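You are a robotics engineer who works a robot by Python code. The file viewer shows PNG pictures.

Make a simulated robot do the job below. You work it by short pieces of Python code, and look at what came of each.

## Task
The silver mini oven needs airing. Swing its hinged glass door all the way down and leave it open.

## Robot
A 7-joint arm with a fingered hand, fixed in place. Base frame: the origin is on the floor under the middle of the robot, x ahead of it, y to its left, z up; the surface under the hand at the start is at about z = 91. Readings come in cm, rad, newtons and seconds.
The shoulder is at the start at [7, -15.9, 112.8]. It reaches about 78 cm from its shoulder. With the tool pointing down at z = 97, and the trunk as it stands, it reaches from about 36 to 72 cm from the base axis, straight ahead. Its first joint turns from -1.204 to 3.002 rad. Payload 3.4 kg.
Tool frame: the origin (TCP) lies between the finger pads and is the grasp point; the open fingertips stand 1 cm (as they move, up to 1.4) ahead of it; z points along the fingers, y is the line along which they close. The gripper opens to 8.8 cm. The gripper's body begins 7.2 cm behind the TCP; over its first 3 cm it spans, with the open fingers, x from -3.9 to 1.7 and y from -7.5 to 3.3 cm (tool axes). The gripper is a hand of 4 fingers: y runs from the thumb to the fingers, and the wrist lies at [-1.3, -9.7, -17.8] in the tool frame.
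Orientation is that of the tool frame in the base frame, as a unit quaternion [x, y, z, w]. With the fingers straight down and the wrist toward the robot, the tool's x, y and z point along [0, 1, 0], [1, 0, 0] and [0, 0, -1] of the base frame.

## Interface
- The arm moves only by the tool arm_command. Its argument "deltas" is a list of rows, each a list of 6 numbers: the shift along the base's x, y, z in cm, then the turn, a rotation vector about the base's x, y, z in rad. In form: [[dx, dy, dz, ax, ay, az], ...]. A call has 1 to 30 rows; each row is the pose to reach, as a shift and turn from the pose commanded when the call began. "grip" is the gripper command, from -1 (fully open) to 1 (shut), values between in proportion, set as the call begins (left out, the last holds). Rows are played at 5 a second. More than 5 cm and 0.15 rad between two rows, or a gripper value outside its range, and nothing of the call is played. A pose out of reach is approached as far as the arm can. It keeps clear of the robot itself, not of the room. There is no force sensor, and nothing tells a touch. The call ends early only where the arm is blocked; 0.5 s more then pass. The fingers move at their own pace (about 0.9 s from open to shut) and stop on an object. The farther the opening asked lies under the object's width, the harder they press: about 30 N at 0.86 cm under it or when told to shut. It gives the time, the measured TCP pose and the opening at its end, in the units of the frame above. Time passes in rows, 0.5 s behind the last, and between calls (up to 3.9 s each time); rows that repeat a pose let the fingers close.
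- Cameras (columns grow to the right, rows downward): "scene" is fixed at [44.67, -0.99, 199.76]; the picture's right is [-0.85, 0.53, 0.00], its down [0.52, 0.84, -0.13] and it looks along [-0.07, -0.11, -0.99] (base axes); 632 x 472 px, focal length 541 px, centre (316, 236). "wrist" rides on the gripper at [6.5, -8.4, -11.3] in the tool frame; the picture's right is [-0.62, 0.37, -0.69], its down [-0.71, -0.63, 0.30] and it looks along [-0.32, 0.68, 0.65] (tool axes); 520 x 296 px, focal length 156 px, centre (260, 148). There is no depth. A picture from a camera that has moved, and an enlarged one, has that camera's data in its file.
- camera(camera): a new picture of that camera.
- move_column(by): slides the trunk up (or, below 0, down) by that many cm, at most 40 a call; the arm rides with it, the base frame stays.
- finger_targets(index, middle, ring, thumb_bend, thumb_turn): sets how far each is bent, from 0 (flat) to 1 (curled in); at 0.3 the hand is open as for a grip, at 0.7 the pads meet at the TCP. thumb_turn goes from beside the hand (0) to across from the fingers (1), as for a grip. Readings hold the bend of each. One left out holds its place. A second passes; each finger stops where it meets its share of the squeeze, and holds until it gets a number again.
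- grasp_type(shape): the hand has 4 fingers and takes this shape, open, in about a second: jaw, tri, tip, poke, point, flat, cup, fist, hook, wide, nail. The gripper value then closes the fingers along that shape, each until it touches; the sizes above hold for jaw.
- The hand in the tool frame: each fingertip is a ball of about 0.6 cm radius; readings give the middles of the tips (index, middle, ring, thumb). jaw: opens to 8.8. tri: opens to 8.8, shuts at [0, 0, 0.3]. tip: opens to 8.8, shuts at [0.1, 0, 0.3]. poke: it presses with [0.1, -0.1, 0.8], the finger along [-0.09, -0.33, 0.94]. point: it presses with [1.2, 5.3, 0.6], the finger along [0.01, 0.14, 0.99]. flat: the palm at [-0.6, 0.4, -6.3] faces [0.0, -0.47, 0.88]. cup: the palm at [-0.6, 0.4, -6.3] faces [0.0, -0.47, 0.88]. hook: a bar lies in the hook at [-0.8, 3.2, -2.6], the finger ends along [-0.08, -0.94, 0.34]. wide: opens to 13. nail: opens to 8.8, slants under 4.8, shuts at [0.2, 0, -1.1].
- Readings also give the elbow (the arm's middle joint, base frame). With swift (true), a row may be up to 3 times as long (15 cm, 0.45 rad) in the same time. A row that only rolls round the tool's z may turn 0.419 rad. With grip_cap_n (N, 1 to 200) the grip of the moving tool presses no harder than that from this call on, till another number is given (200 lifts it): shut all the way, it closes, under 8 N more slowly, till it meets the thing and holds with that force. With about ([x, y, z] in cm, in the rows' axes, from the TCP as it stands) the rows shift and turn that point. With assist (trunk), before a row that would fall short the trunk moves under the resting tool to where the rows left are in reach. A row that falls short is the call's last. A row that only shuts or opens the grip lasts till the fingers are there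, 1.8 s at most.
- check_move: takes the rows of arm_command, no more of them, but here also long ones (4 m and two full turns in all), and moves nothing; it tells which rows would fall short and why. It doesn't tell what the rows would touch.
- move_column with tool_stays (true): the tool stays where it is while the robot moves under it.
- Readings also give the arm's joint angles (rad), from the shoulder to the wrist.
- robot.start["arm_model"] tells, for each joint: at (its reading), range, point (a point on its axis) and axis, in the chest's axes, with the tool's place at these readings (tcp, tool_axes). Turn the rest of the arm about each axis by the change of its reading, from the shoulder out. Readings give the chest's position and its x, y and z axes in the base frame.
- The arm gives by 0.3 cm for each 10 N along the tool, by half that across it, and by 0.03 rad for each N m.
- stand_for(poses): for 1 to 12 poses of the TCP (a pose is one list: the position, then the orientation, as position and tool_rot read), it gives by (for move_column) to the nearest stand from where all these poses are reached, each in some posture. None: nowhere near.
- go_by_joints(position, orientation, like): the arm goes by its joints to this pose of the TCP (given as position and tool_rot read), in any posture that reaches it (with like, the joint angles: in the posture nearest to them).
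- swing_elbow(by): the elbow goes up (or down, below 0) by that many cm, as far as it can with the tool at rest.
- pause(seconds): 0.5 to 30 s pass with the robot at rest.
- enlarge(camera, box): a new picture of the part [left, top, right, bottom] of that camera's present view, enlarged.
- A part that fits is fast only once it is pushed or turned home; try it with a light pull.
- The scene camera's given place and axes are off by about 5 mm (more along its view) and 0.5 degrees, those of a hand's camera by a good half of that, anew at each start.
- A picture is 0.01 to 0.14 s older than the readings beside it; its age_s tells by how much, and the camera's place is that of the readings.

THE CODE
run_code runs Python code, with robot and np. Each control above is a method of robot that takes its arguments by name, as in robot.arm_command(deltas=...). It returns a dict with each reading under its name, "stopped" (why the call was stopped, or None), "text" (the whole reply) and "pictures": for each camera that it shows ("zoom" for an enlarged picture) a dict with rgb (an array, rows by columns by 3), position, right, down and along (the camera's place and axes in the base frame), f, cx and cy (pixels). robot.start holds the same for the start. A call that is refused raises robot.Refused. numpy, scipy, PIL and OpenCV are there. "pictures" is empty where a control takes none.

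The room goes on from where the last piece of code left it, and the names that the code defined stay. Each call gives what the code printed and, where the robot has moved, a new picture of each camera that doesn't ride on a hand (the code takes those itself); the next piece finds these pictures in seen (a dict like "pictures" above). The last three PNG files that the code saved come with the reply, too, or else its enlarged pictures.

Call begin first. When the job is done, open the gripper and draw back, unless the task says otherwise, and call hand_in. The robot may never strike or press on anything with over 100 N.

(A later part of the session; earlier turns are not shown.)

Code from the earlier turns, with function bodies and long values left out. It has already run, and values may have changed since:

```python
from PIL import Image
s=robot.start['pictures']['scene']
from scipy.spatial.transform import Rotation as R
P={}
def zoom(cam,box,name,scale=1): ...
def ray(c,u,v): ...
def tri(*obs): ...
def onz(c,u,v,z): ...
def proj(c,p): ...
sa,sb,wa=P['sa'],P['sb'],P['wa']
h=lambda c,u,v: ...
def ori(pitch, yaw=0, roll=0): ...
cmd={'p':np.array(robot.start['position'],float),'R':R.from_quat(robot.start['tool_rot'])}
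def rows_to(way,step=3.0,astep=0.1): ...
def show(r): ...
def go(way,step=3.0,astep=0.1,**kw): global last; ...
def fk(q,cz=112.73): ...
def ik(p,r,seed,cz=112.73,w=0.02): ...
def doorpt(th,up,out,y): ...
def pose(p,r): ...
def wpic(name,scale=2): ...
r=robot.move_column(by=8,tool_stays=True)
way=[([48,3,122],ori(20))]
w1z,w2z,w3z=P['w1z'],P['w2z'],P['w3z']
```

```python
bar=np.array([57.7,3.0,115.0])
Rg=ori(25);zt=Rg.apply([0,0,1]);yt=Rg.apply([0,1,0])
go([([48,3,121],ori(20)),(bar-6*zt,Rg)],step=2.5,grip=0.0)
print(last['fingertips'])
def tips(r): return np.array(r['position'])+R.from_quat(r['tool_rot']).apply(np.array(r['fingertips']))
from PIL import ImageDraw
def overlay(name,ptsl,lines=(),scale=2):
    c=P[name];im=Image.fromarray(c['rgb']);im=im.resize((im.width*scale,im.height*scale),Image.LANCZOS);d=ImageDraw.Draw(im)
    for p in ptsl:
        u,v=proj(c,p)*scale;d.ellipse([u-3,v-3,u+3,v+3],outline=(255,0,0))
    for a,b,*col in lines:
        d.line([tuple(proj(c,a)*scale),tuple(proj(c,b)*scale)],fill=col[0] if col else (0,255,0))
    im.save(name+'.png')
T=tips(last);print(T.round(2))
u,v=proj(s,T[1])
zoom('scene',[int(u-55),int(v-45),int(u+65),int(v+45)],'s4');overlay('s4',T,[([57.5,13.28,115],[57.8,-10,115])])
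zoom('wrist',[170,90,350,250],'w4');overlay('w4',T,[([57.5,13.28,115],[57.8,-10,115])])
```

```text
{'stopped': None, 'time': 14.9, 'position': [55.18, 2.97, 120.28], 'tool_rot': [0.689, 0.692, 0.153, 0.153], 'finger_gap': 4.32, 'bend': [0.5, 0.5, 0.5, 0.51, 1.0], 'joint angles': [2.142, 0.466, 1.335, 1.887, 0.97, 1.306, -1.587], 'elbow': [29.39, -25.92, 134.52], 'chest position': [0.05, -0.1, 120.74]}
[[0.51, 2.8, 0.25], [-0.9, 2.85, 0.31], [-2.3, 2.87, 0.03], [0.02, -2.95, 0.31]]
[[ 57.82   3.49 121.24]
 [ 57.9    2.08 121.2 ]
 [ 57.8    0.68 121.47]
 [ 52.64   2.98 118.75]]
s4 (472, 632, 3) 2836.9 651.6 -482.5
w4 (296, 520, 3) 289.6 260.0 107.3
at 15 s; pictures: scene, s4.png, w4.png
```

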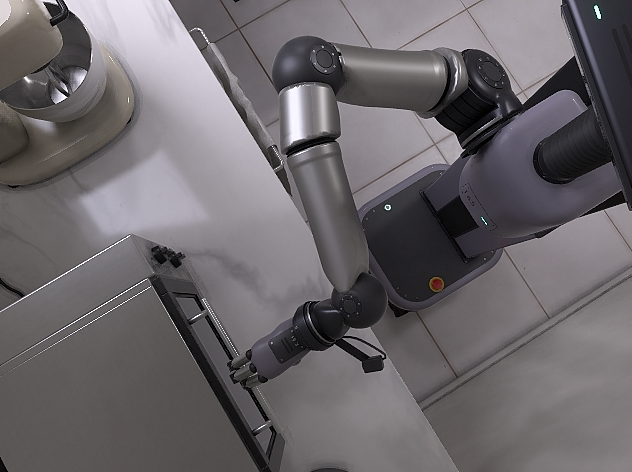

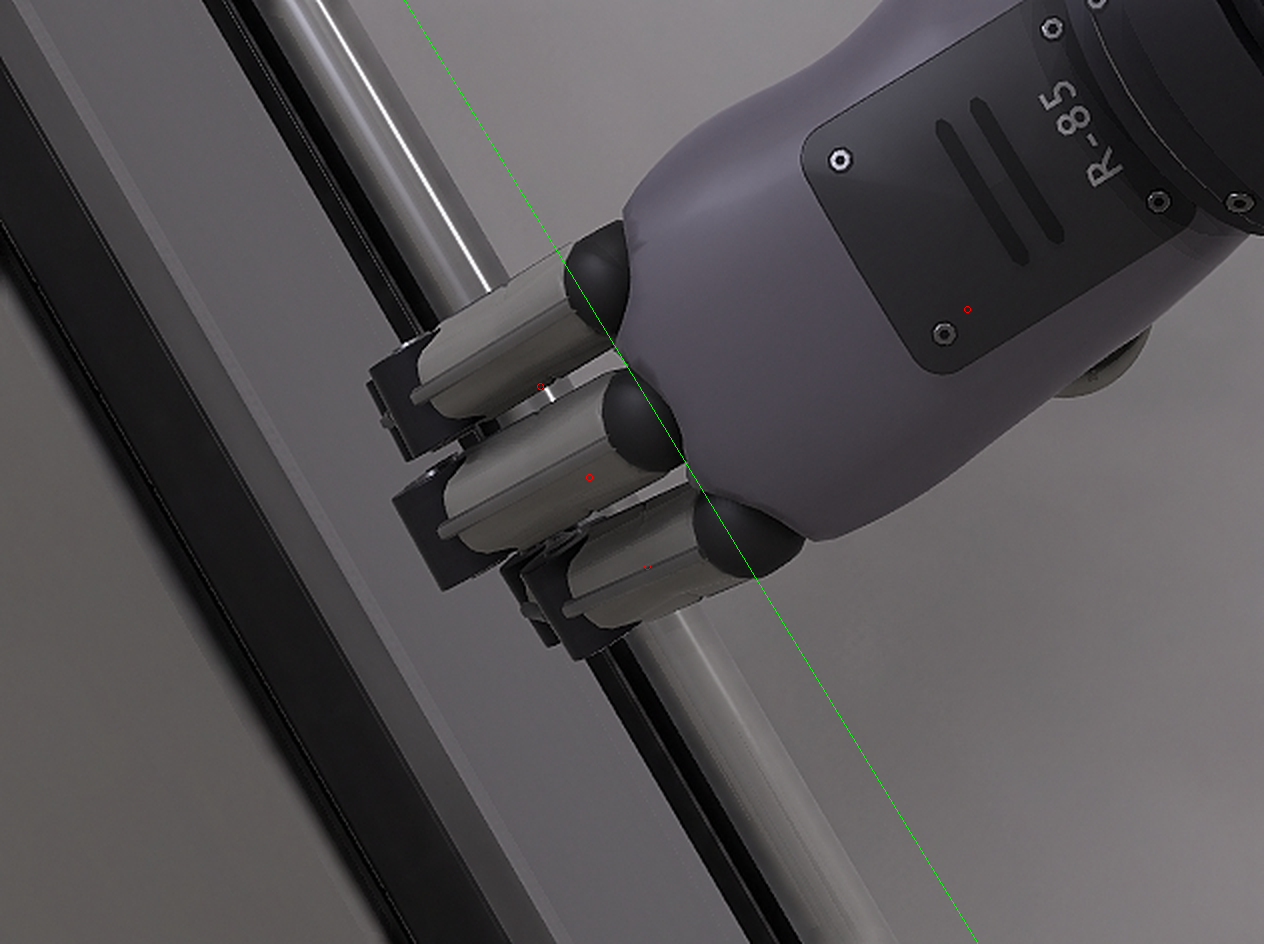

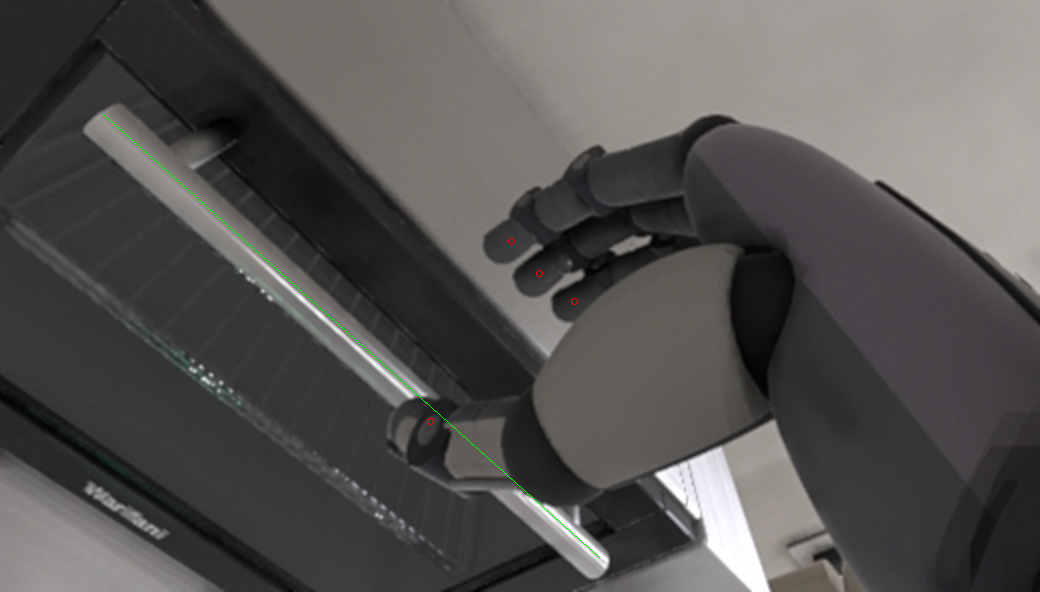

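```python
bar=np.array([57.7,3.0,114.9])
go([(bar-6*zt,Rg),(bar-6*zt,Rg),(bar-2*zt,Rg)],step=1.0,grip=0.28)
T=tips(last);print(T.round(2))
BL=[([57.5,13.28,115],[57.8,-10,115])]
zoom('scene',[int(u-55),int(v-45),int(u+65),int(v+45)],'s5');overlay('s5',T,BL)
zoom('wrist',[190,110,330,230],'w5');overlay('w5',T,BL)
```

```text
{'stopped': None, 'time': 17.1, 'position': [56.81, 2.94, 116.82], 'tool_rot': [0.69, 0.691, 0.153, 0.153], 'finger_gap': 3.15, 'bend': [0.56, 0.56, 0.55, 0.56, 1.0], 'joint angles': [2.063, 0.449, 1.292, 1.864, 0.873, 1.269, -1.539], 'elbow': [30.56, -25.69, 132.27], 'chest position': [0.05, -0.09, 120.75]}
[[ 58.87   3.44 117.55]
 [ 58.95   1.9  117.46]
 [ 58.87   0.63 117.75]
 [ 54.98   2.97 115.59]]
s5 (472, 632, 3) 2836.9 651.6 -482.5
w5 (296, 520, 3) 386.1 260.0 93.7
at 17 s; pictures: scene, s5.png, w5.png
```

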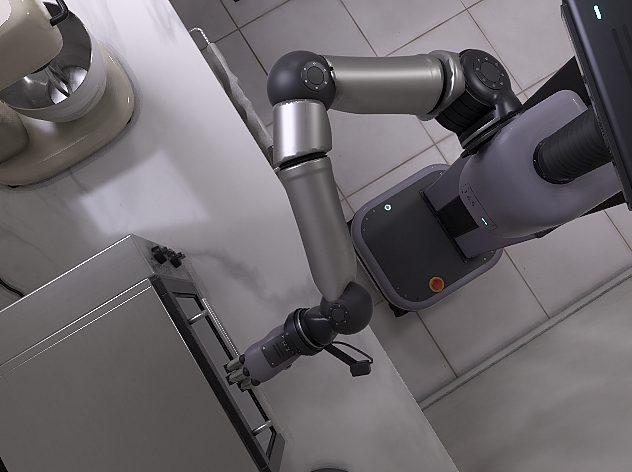

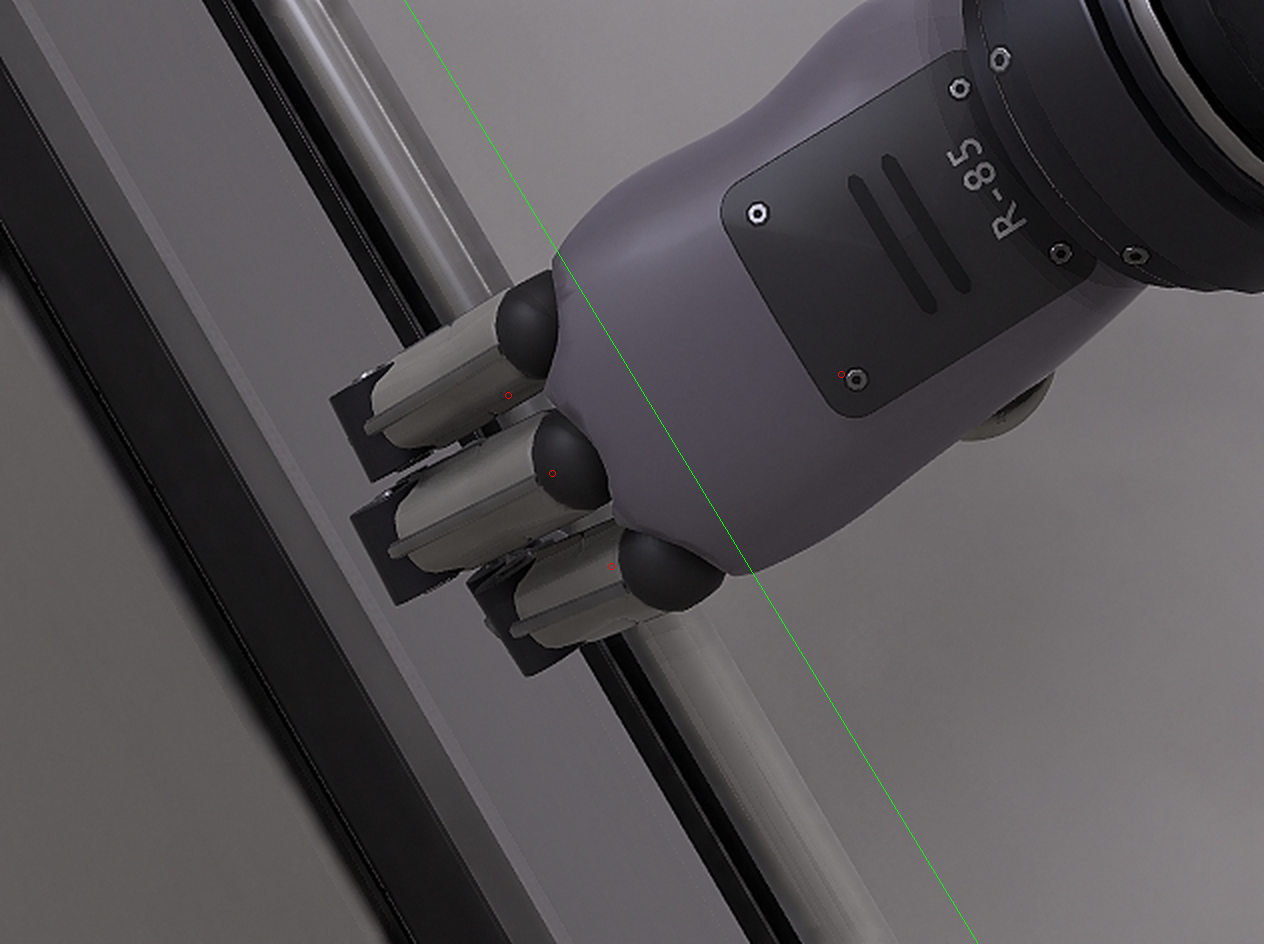

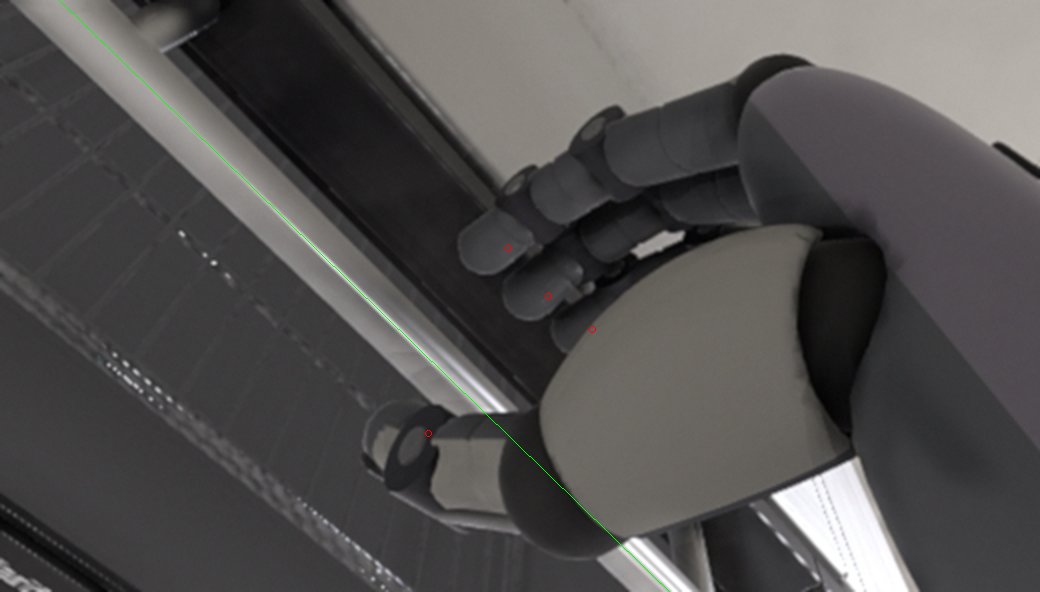

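```python
G=bar+0.5*zt
go([(G,Rg)],step=0.7)
zoom('wrist',[190,110,330,230],'w6');overlay('w6',tips(last),BL)
go([(G,Rg)]*5,grip=1.0,grip_cap_n=20)
T=tips(last);print(T.round(2),last['fingertips'])
zoom('scene',[int(u-55),int(v-45),int(u+65),int(v+45)],'s7');overlay('s7',T,BL)
zoom('wrist',[190,110,330,230],'w7');overlay('w7',T,BL)
```

```text
{'stopped': None, 'time': 18.4, 'position': [57.79, 2.94, 114.43], 'tool_rot': [0.69, 0.691, 0.153, 0.153], 'finger_gap': 3.15, 'bend': [0.56, 0.56, 0.55, 0.56, 1.0], 'joint angles': [2.023, 0.435, 1.255, 1.841, 0.817, 1.237, -1.508], 'elbow': [31.14, -25.41, 131.78], 'chest position': [0.07, -0.09, 120.75]}
w6 (296, 520, 3) 386.1 260.0 93.7
{'stopped': None, 'time': 20.9, 'position': [58.05, 3.06, 114.05], 'tool_rot': [0.689, 0.692, 0.152, 0.153], 'finger_gap': 0.54, 'bend': [0.67, 0.67, 0.64, 0.73, 1.0], 'joint angles': [2.019, 0.436, 1.251, 1.843, 0.813, 1.236, -1.506], 'elbow': [31.04, -25.29, 131.41], 'chest position': [0.28, -0.11, 120.8]}
[[ 59.14   3.68 114.2 ]
 [ 59.12   2.2  114.22]
 [ 59.21   0.8  114.58]
 [ 57.89   3.16 113.92]] [[0.62, 1.06, 0.32], [-0.86, 1.04, 0.3], [-2.27, 1.26, 0.01], [0.1, -0.2, 0.05]]
s7 (472, 632, 3) 2836.9 651.6 -482.5
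w7 (296, 520, 3) 386.1 260.0 93.7
at 21 s; pictures: scene, w6.png, s7.png, w7.png
```

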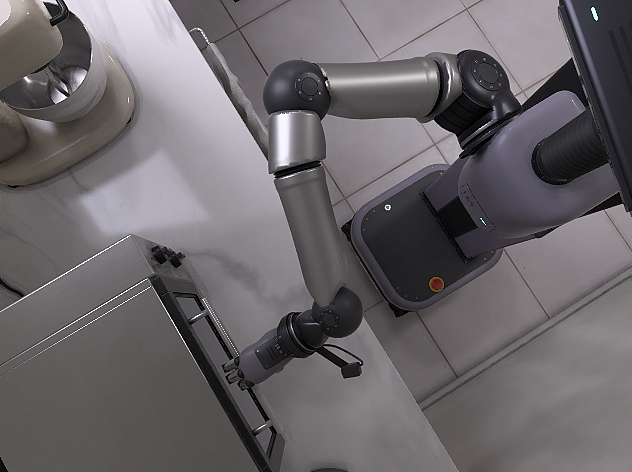

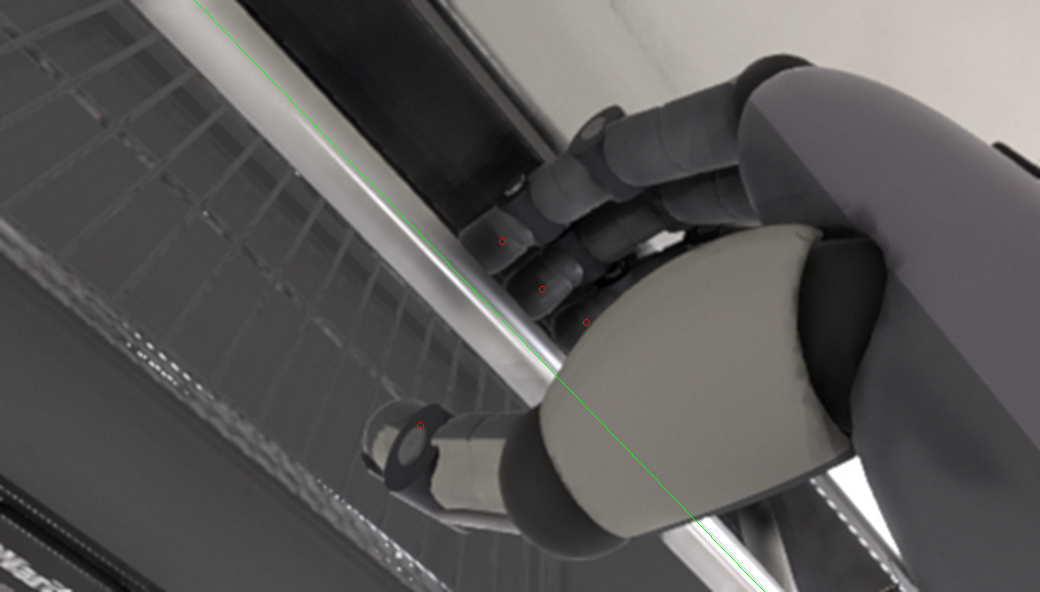

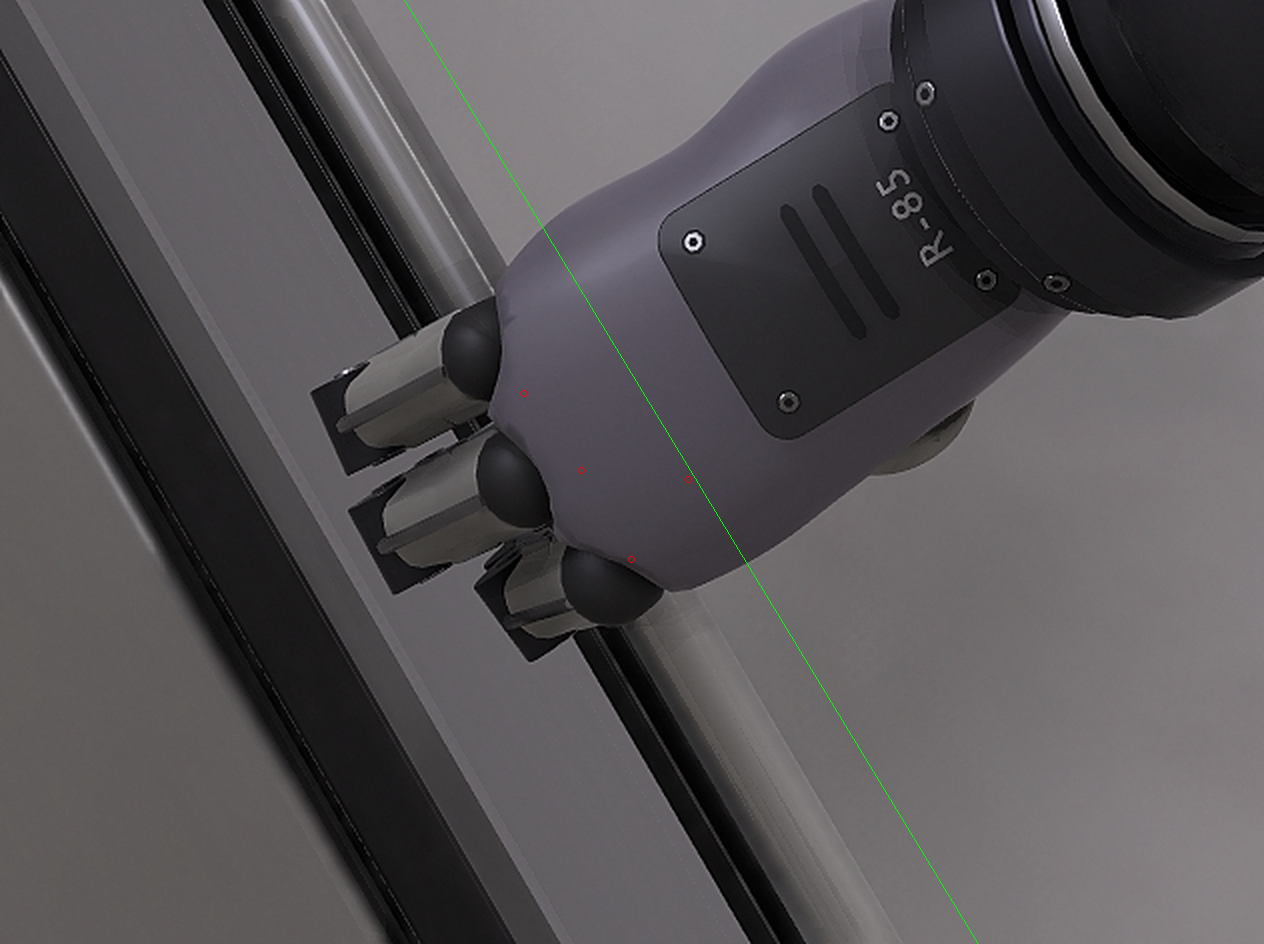

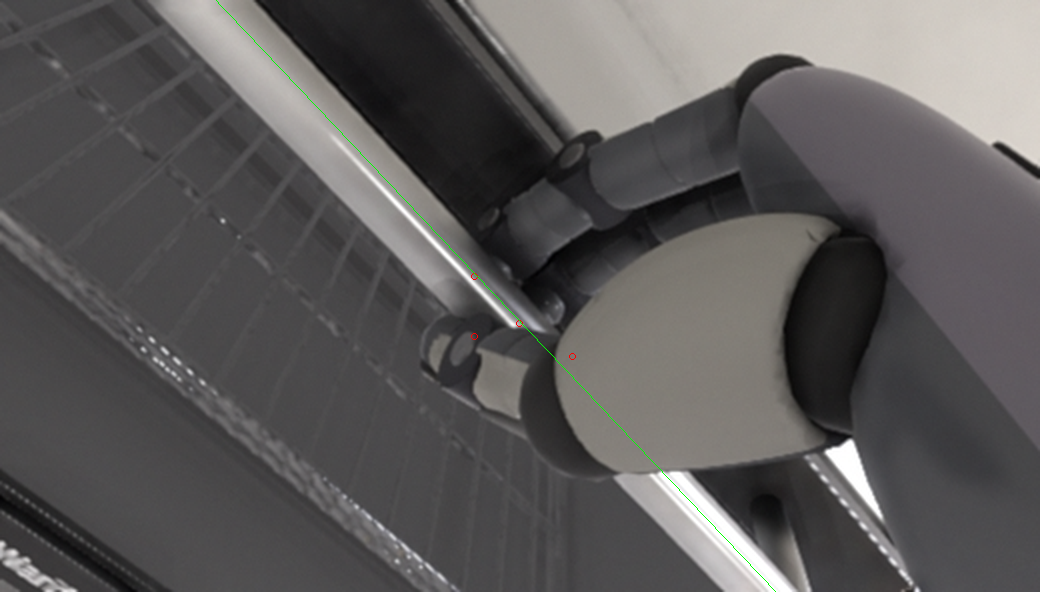

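```python
H=np.array([62.3,93.8])
UP,OUT=21.1,4.5
def hold(th,back=0.0):
    r=ori(25+0.8*th)
    return doorpt(th,UP,OUT,3.0)+(0.7-back)*r.apply([0,0,1]),r
print(hold(0)[0],cmd['p'])
way=[hold(t) for t in range(3,49,3)]+[hold(48,2),hold(48,4)]
print(robot.check_move(deltas=rows_to(way))['text'])
way=[hold(t) for t in np.arange(1,12.1,1.0)]
go(way)
print(hold(12)[0],last['fingertips'])
zoom('scene',[130,250,350,472],'s8')
wpic('w8')
```

```text
[ 58.09583278   3.         114.26558455] [ 57.91130913   3.         114.44684611]
every row is in reach
fingertips at the last pose, as now bent (base frame): [[41.4, 3.6, 106.8], [41.3, 2.1, 106.9], [41.2, 0.7, 107.2], [40.7, 3.0, 105.8]]
{'stopped': None, 'time': 23.8, 'position': [54.16, 3.14, 112.77], 'tool_rot': [0.674, 0.677, 0.21, 0.208], 'finger_gap': 0.48, 'bend': [0.68, 0.68, 0.65, 0.73, 1.0], 'joint angles': [2.005, 0.457, 1.196, 2.082, 0.555, 1.407, -1.276], 'elbow': [31.2, -25.97, 130.76], 'chest position': [0.3, -0.13, 120.56]}
[ 53.90888974   3.         112.92711631] [[0.42, 0.89, 0.3], [-0.9, 0.89, 0.17], [-2.35, 1.23, -0.06], [0.1, -0.2, 0.05]]
s8 (472, 632, 3) 1150.1 477.6 -29.8
at 24 s; pictures: scene, s8.png, w8.png
```

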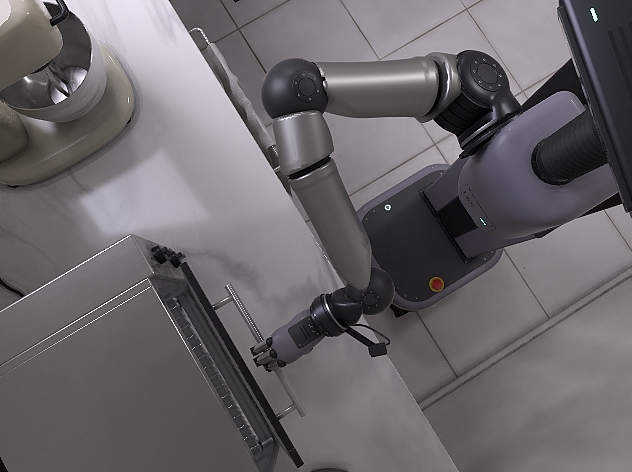

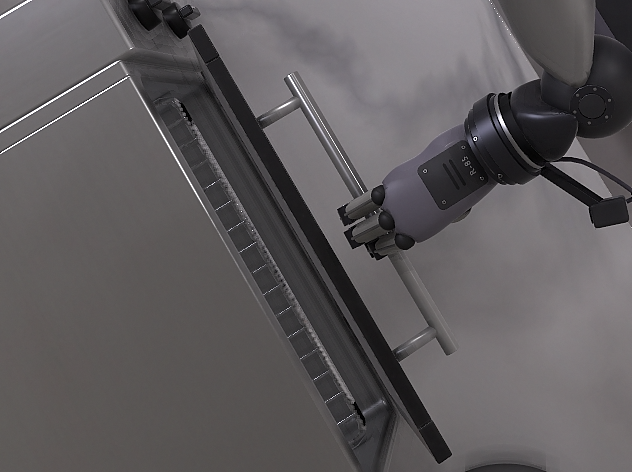

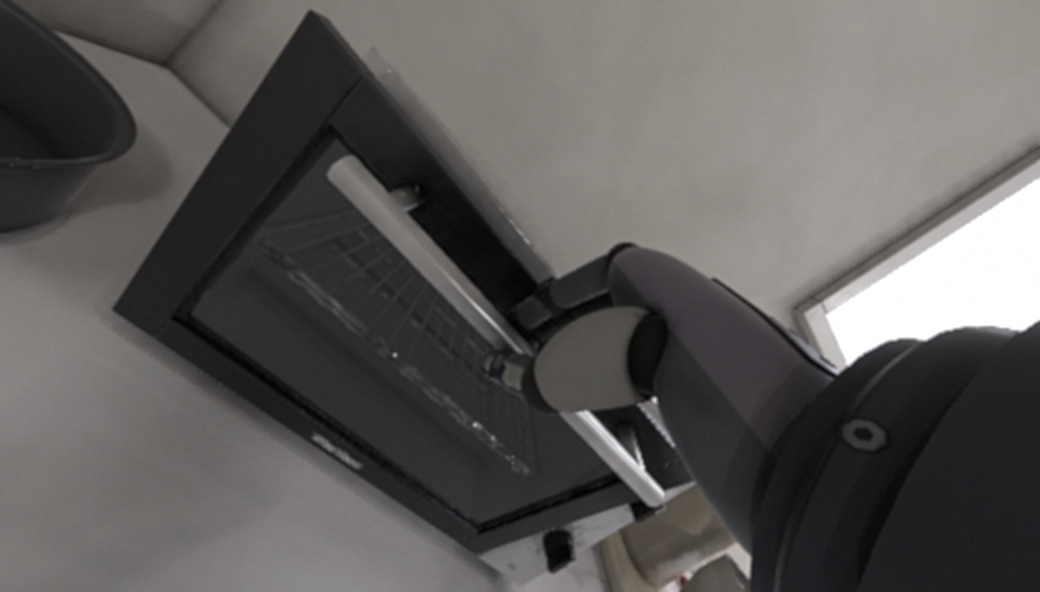

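```python
go([hold(t) for t in np.arange(13.5,30.1,1.5)])
print(hold(30)[0],np.array(last['position'])-hold(30)[0],last['fingertips'])
def doorlines(th):
    c=[doorpt(th,-0.3,0.6,18.8),doorpt(th,22.9,0.6,18.8),doorpt(th,22.9,0.6,-16.2),doorpt(th,-0.3,0.6,-16.2)]
    return [(c[i],c[(i+1)%4]) for i in range(4)]+[(doorpt(th,UP,OUT,13.3),doorpt(th,UP,OUT,-10))]
zoom('scene',[130,220,380,472],'s9')
wpic('w9');overlay('w9',[],doorlines(30))
```

```text
{'stopped': None, 'time': 26.8, 'position': [48.66, 3.17, 109.32], 'tool_rot': [0.643, 0.645, 0.295, 0.289], 'finger_gap': 0.44, 'bend': [0.69, 0.69, 0.66, 0.72, 1.0], 'joint angles': [1.927, 0.347, 1.019, 2.293, 0.192, 1.773, -1.0], 'elbow': [33.06, -23.04, 128.49], 'chest position': [0.3, -0.1, 120.56]}
[ 48.38118239   3.         109.3638947 ] [ 0.27881761  0.17       -0.0438947 ] [[0.46, 0.76, 0.31], [-0.9, 0.89, 0.17], [-2.3, 1.21, -0.08], [-0.1, -0.21, 0.15]]
s9 (472, 632, 3) 1013.2 430.3 30.0
at 27 s; pictures: scene, s9.png, w9.png
```

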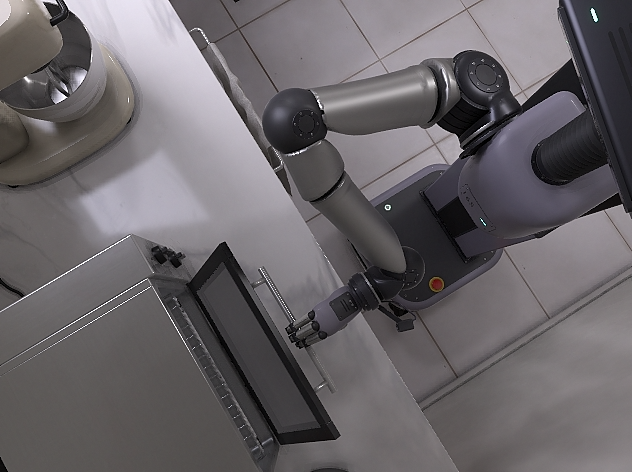

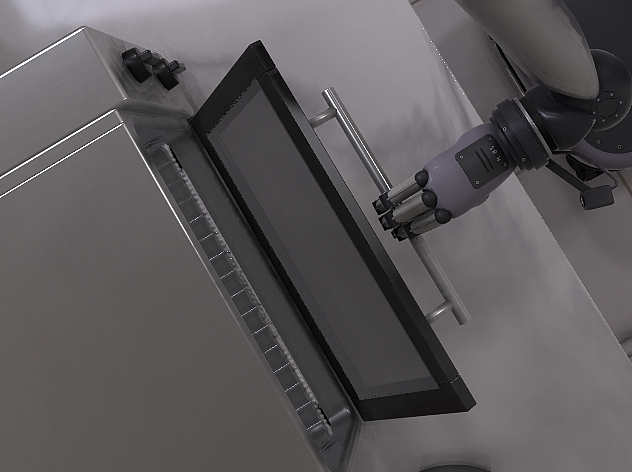

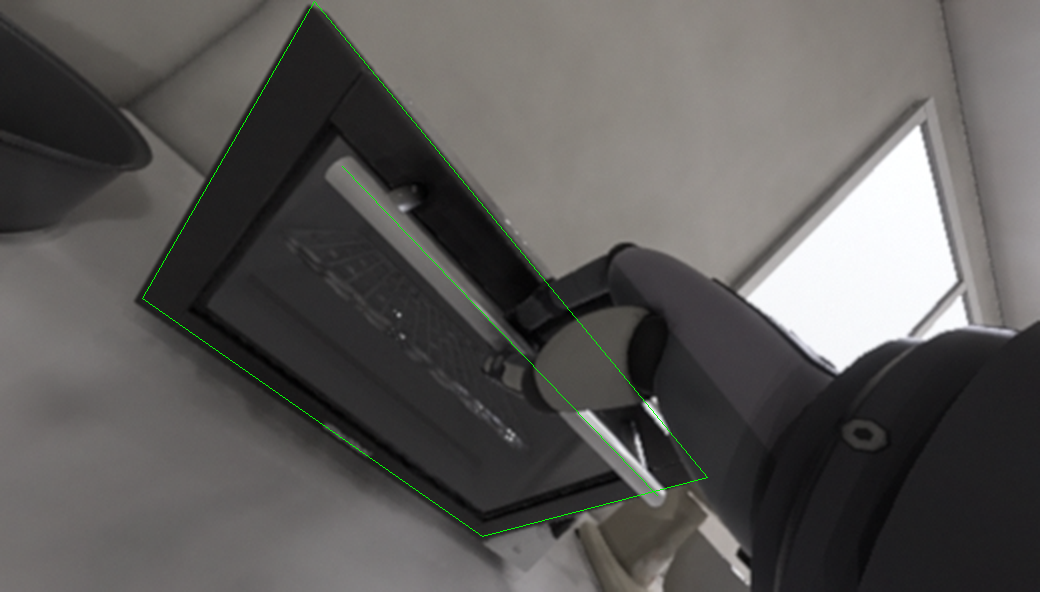

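```python
def hold2(th,back=0.0):
    r=ori(49+0.75*(th-30))
    return doorpt(th,UP,OUT,3.0)+(0.7-back)*r.apply([0,0,1]),r
way=[hold2(t) for t in np.arange(31.5,51.1,1.5)]
c=robot.check_move(deltas=rows_to(way+[hold2(51,2),hold2(51,3.5)]))['text'];print(c)
if c.startswith('every'):
    go(way)
    print(np.array(last['position'])-hold2(51)[0],last['fingertips'])
    zoom('scene',[130,220,380,472],'s10')
    wpic('w10');overlay('w10',[],doorlines(51))
```

```text
every row is in reach
fingertips at the last pose, as now bent (base frame): [[41.2, 3.4, 105.4], [41.1, 2.1, 105.5], [41.0, 0.7, 105.9], [40.5, 2.9, 104.5]]
{'stopped': None, 'time': 31.6, 'position': [44.14, 2.9, 103.23], 'tool_rot': [0.598, 0.596, 0.378, 0.378], 'finger_gap': 0.23, 'bend': [0.7, 0.7, 0.67, 0.7, 1.0], 'joint angles': [0.695, 0.529, 1.604, 2.218, -1.065, 1.606, -1.689], 'elbow': [23.46, -27.62, 101.61], 'chest position': [0.18, -0.1, 120.7]}
[ 0.43660294 -0.1        -0.05290531] [[0.58, 0.65, 0.24], [-0.95, 0.73, 0.18], [-2.27, 1.12, -0.13], [0.04, -0.18, 0.03]]
s10 (472, 632, 3) 1013.2 430.3 30.0
at 32 s; pictures: scene, s10.png, w10.png
```

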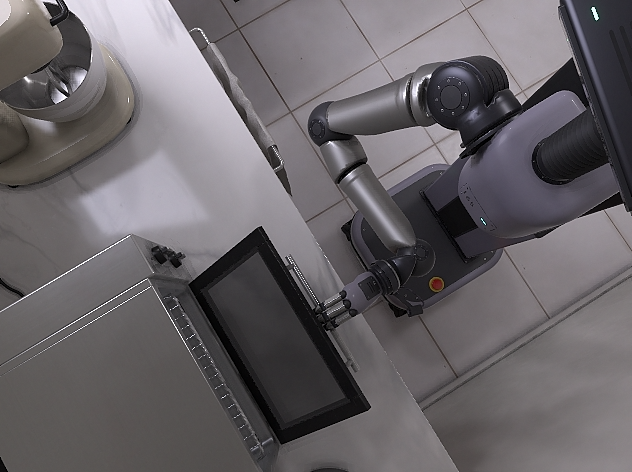

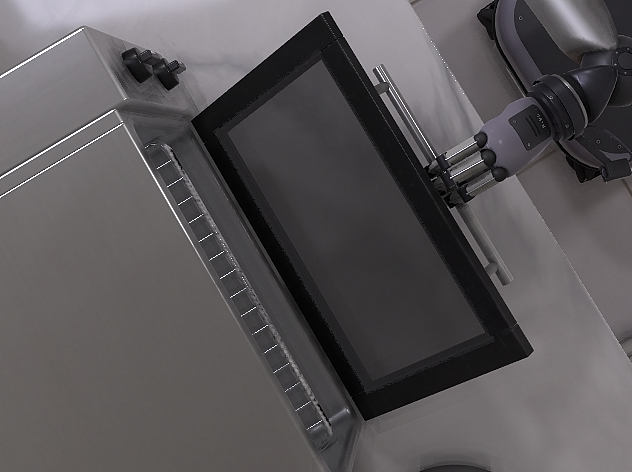

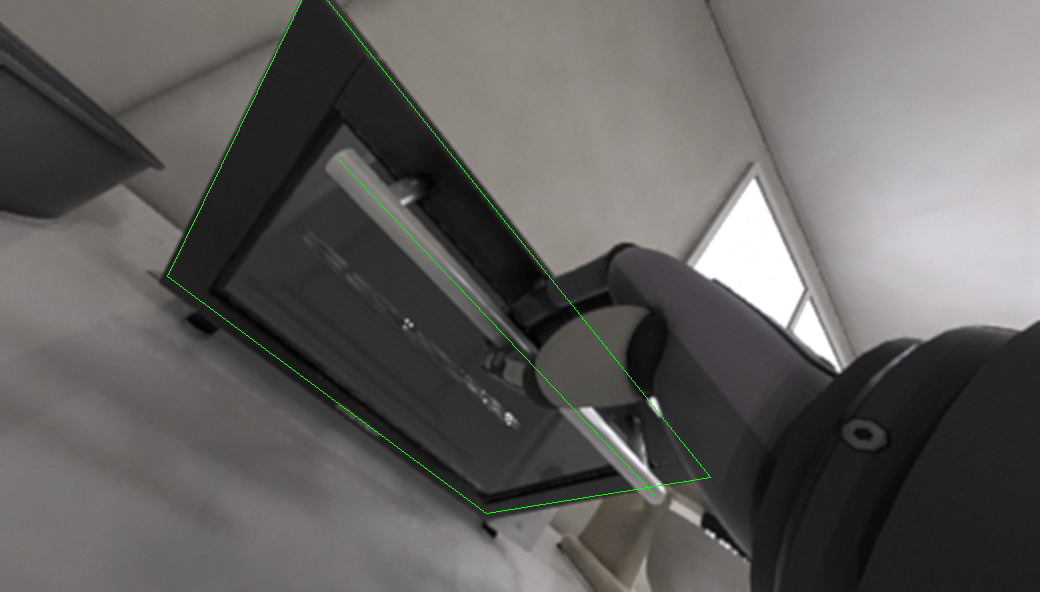

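```python
p,r_=hold2(51)
go([(p,r_)]*4,grip=0.42)
print(last['fingertips'])
zoom('scene',[130,220,380,472],'s11')
robot.pause(seconds=2)
zoom('scene',[130,220,380,472],'s12')
zoom('wrist',[150,60,350,260],'w12');overlay('w12',tips(last),doorlines(51))
```

```text
{'stopped': None, 'time': 34.1, 'position': [43.57, 3.11, 103.34], 'tool_rot': [0.598, 0.596, 0.379, 0.379], 'finger_gap': 2.67, 'bend': [0.59, 0.59, 0.59, 0.58, 1.0], 'joint angles': [0.695, 0.527, 1.599, 2.222, -1.07, 1.609, -1.691], 'elbow': [23.24, -27.67, 101.07], 'chest position': [-0.06, -0.05, 120.69]}
[[0.48, 1.89, 0.28], [-1.03, 1.78, 0.31], [-2.32, 1.92, 0.04], [0.0, -1.97, 0.31]]
s11 (472, 632, 3) 1013.2 430.3 30.0
s12 (472, 632, 3) 1013.2 430.3 30.0
w12 (296, 520, 3) 231.7 274.8 130.2
at 36 s; pictures: scene, s11.png, s12.png, w12.png
```

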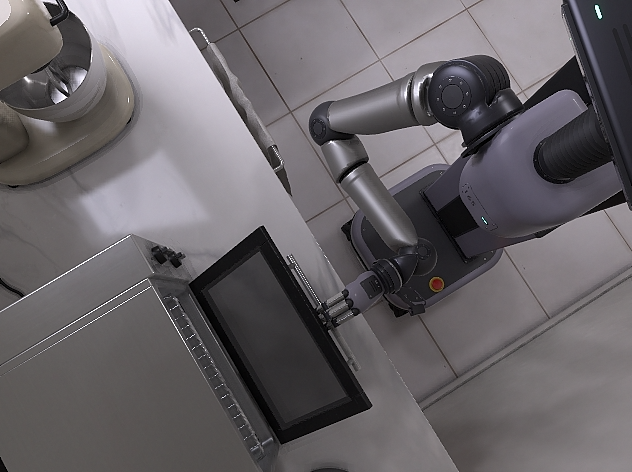

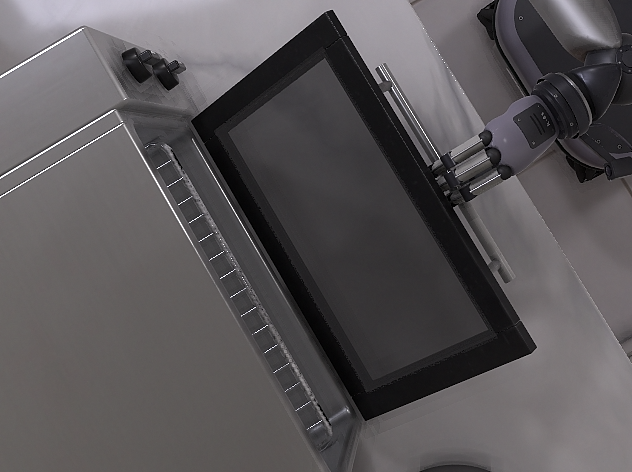

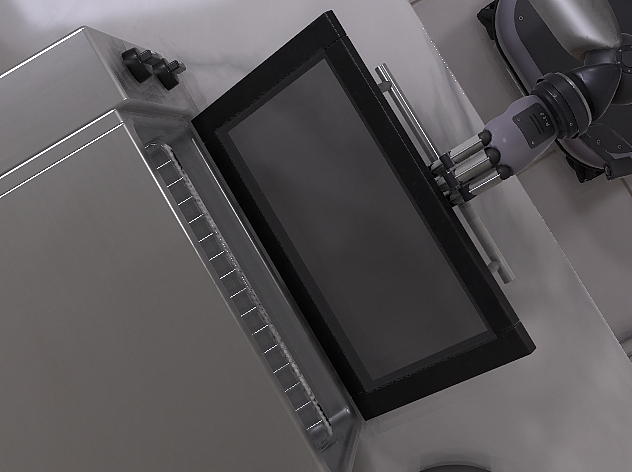

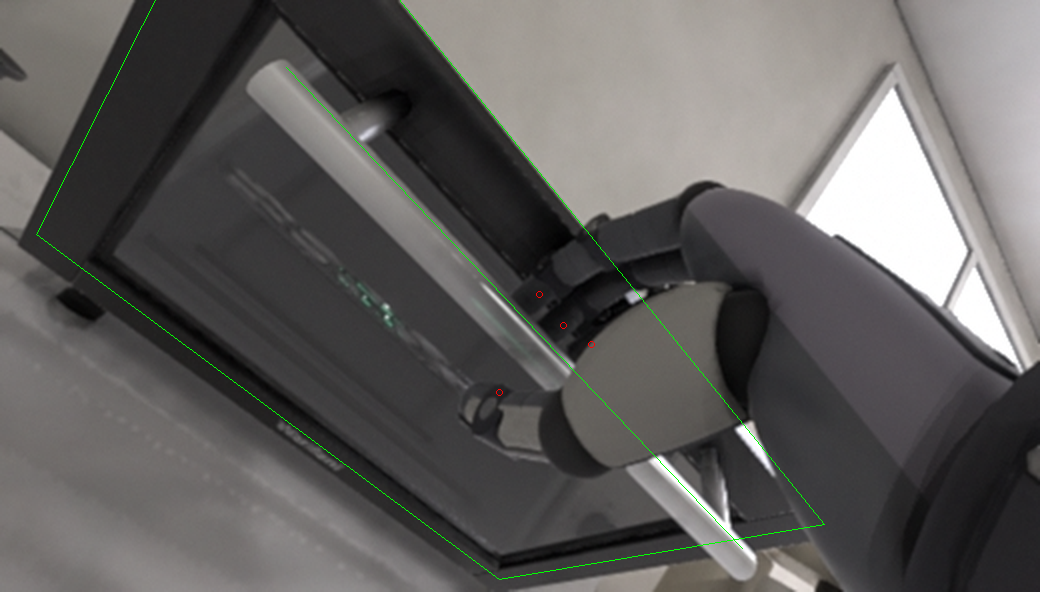

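```python
zoom('scene',[270,270,370,350],'s13')
yv=r_.apply([0,1,0]);zv=r_.apply([0,0,1])
go([(p-0.35*yv-0.7*zv,r_)],step=0.3)
robot.pause(seconds=1)
zoom('scene',[270,270,370,350],'s14')
zoom('wrist',[150,60,350,260],'w14');overlay('w14',tips(last),doorlines(52))
```

```text
s13 (472, 632, 3) 3191.5 292.4 -200.6
{'stopped': None, 'time': 37.1, 'position': [42.94, 3.03, 103.33], 'tool_rot': [0.597, 0.597, 0.379, 0.378], 'finger_gap': 2.7, 'bend': [0.59, 0.59, 0.59, 0.58, 1.0], 'joint angles': [0.688, 0.529, 1.585, 2.239, -1.084, 1.625, -1.7], 'elbow': [23.33, -27.69, 101.01], 'chest position': [-0.03, -0.06, 120.69]}
s14 (472, 632, 3) 3191.5 292.4 -200.6
w14 (296, 520, 3) 231.7 274.8 130.2
at 38 s; pictures: scene, s13.png, s14.png, w14.png
```

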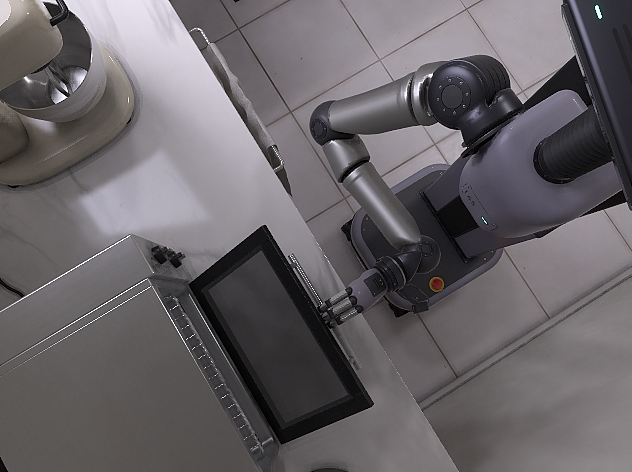

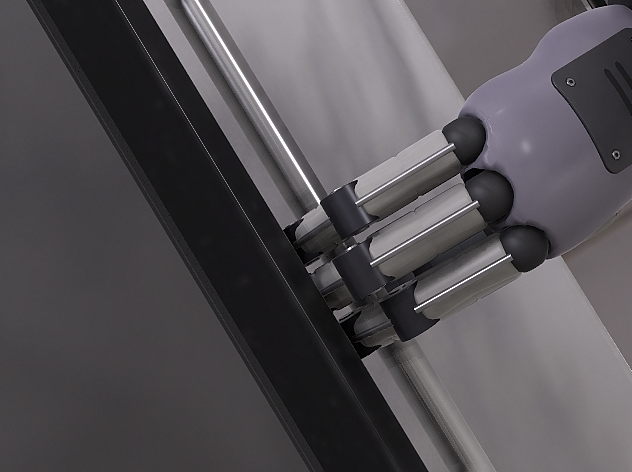

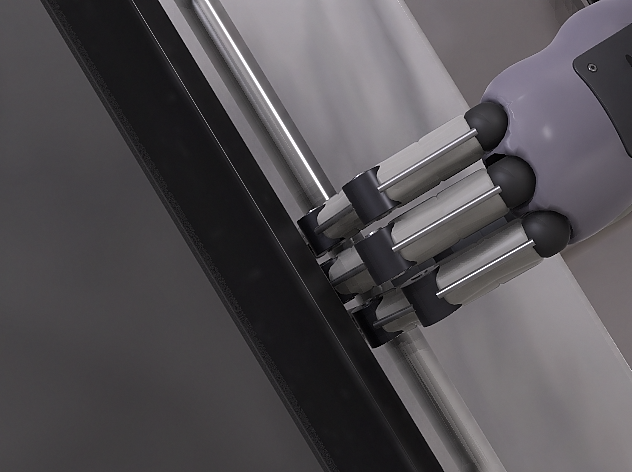

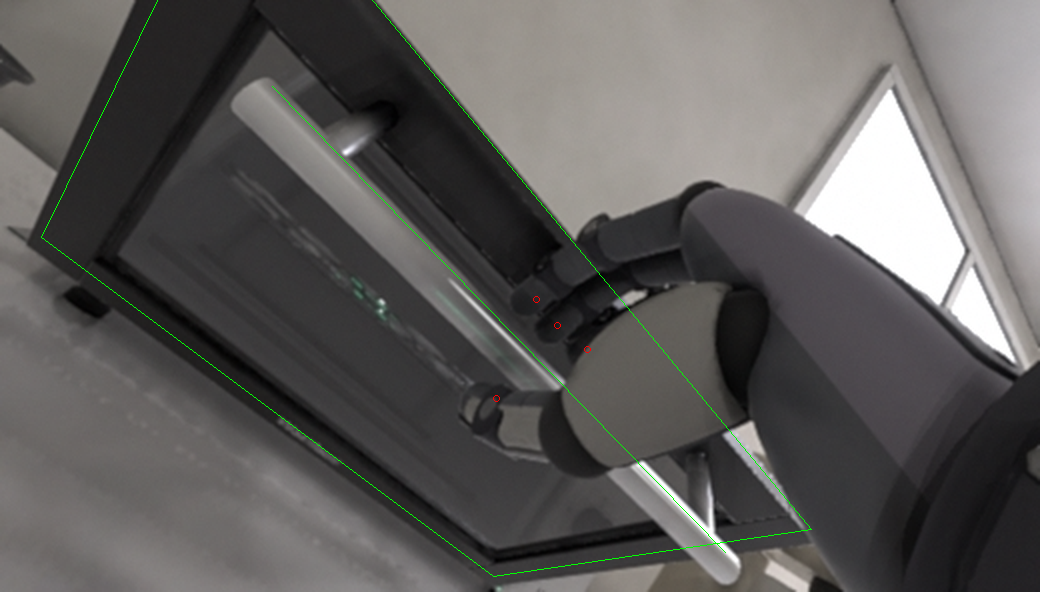

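```python
def intool(c,r):
    Rt=R.from_quat(r['tool_rot']).inv();d=dict(c)
    d['position']=Rt.apply(c['position']-np.array(r['position']))
    for k in('right','down','along'): d[k]=Rt.apply(c[k])
    return d
def onx(c,u,v,x):
    o,d=ray(c,u,v);return (o+d*(x-o[0])/d[0]).round(2)
c=intool(P['w14'],last);print(c['position'])
for n,(u_,v_,x_) in dict(tip=(528,300,0.5),dip=(543,268,1.1),pip=(590,232,1.1),thIP=(488,413,0.7),thMCP=(575,432,0.0)).items(): print(n,onx(*h(c,u_,v_),x_))
print('bar end',onx(*h(c,252,92),10.25))
c5=dict(c);c5.update({k:P['w5'][k] for k in('f','cx','cy')})
for n,(u_,v_,x_) in dict(tip=(490,243,0.5),dip=(518,183,1.1),pip=(595,130,1.1),mcp=(778,100,0.6)).items(): print('gap3.15',n,onx(*h(c5,u_,v_),x_))
Rt=R.from_quat(last['tool_rot']).inv()
for th in (52,53,54):
    print(th,'edge',Rt.apply(doorpt(th,22.9,0.6,3)-last['position']).round(2),'bar',Rt.apply(doorpt(th,UP,OUT,3)-last['position']).round(2))
# counter edge and height
print('edge',onz(*h(P['w3'],0,500),91.1),onz(*h(P['w3'],215,590),91.1),onz(*h(P['w0'],0,305),91.1),onz(*h(P['w0'],470,590),91.1))
for pt in (55,65,75):
  for tp in ([39.5,3,91],[36,3,91]):
    way=[([42,3,99],ori(65)),([40,3,94],ori(pt)),(tp,ori(pt))]
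    print(pt,tp,robot.check_move(deltas=rows_to(way,1.5))['text'].split('\n')[0])
```

```text
[  6.54713417  -8.37943547 -11.27819557]
tip [0.5  2.04 0.79]
dip [ 1.1   2.77 -0.15]
pip [ 1.1   3.94 -1.92]
thIP [ 0.7  -3.13 -0.93]
thMCP [ 0.   -3.42 -3.63]
bar end [10.25 -0.87 -0.31]
gap3.15 tip [0.5  2.38 0.8 ]
gap3.15 dip [ 1.1   3.38 -0.1 ]
gap3.15 pip [ 1.1   4.25 -2.01]
gap3.15 mcp [ 0.6   3.25 -6.16]
52 edge [-0.03  4.11 -0.89] bar [-0.03 -0.09  0.  ]
53 edge [-0.03  3.71 -0.97] bar [-0.03 -0.47  0.  ]
54 edge [-0.03  3.32 -1.03] bar [-0.03 -0.85  0.01]
edge [36.29 14.89 91.1 ] [36.44  4.35 91.1 ] [36.28 -5.23 91.1 ] [ 36.46 -78.86  91.1 ]
55 [39.5, 3, 91] every row is in reach
55 [36, 3, 91] every row is in reach
65 [39.5, 3, 91] every row is in reach
65 [36, 3, 91] every row is in reach
75 [39.5, 3, 91] every row is in reach
75 [36, 3, 91] every row is in reach
at 38 s; pictures: scene
```

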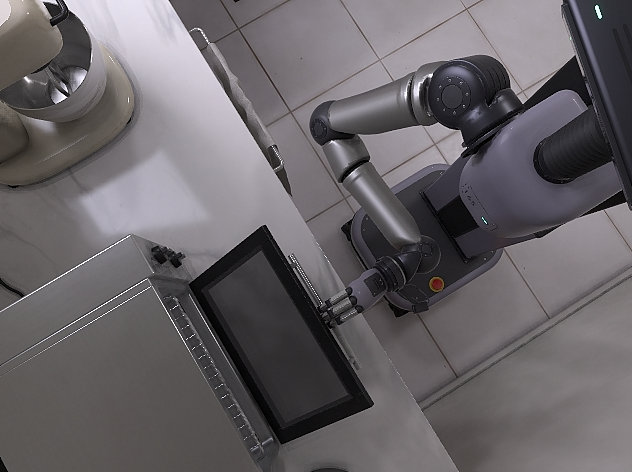

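```python
p1=cmd['p']+1.1*zv
go([(p1,r_)],step=0.4)
r=robot.finger_targets(index=0.52,middle=0.52,ring=0.52);show(r);print(r['fingertips'])
r=robot.finger_targets(index=0.45,middle=0.45,ring=0.45);show(r);print(r['fingertips']);last=r
zoom('scene',[270,270,370,350],'s15')
zoom('wrist',[150,60,350,260],'w15');overlay('w15',tips(last),doorlines(49))
```

```text
{'stopped': None, 'time': 39.2, 'position': [43.94, 2.97, 102.83], 'tool_rot': [0.597, 0.596, 0.38, 0.379], 'finger_gap': 2.66, 'bend': [0.59, 0.58, 0.59, 0.58, 1.0], 'joint angles': [0.696, 0.531, 1.59, 2.208, -1.073, 1.607, -1.672], 'elbow': [23.48, -27.45, 101.32], 'chest position': [-0.06, -0.06, 120.69]}
{'stopped': None, 'time': 40.6, 'position': [43.99, 2.98, 102.81], 'tool_rot': [0.597, 0.597, 0.379, 0.378], 'finger_gap': 3.11, 'bend': [0.52, 0.58, 0.52, 0.58, 1.0], 'joint angles': [0.696, 0.531, 1.59, 2.208, -1.072, 1.607, -1.672], 'elbow': [23.48, -27.45, 101.32], 'chest position': [-0.04, -0.06, 120.69]}
[[0.5, 2.62, 0.29], [-0.84, 1.89, 0.43], [-2.26, 2.52, -0.02], [0.0, -1.97, 0.31]]
{'stopped': None, 'time': 42.0, 'position': [43.99, 2.98, 102.82], 'tool_rot': [0.597, 0.597, 0.38, 0.378], 'finger_gap': 3.85, 'bend': [0.45, 0.43, 0.45, 0.51, 1.0], 'joint angles': [0.696, 0.531, 1.59, 2.208, -1.072, 1.607, -1.672], 'elbow': [23.78, -27.68, 101.4], 'chest position': [-0.03, -0.06, 120.69]}
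[[0.54, 3.41, 0.29], [-1.03, 3.49, 0.18], [-2.28, 3.35, -0.04], [0.0, -1.97, 0.31]]
s15 (472, 632, 3) 3191.5 292.4 -200.6
w15 (296, 520, 3) 231.7 274.8 130.2
at 42 s; pictures: scene, s15.png, w15.png
```

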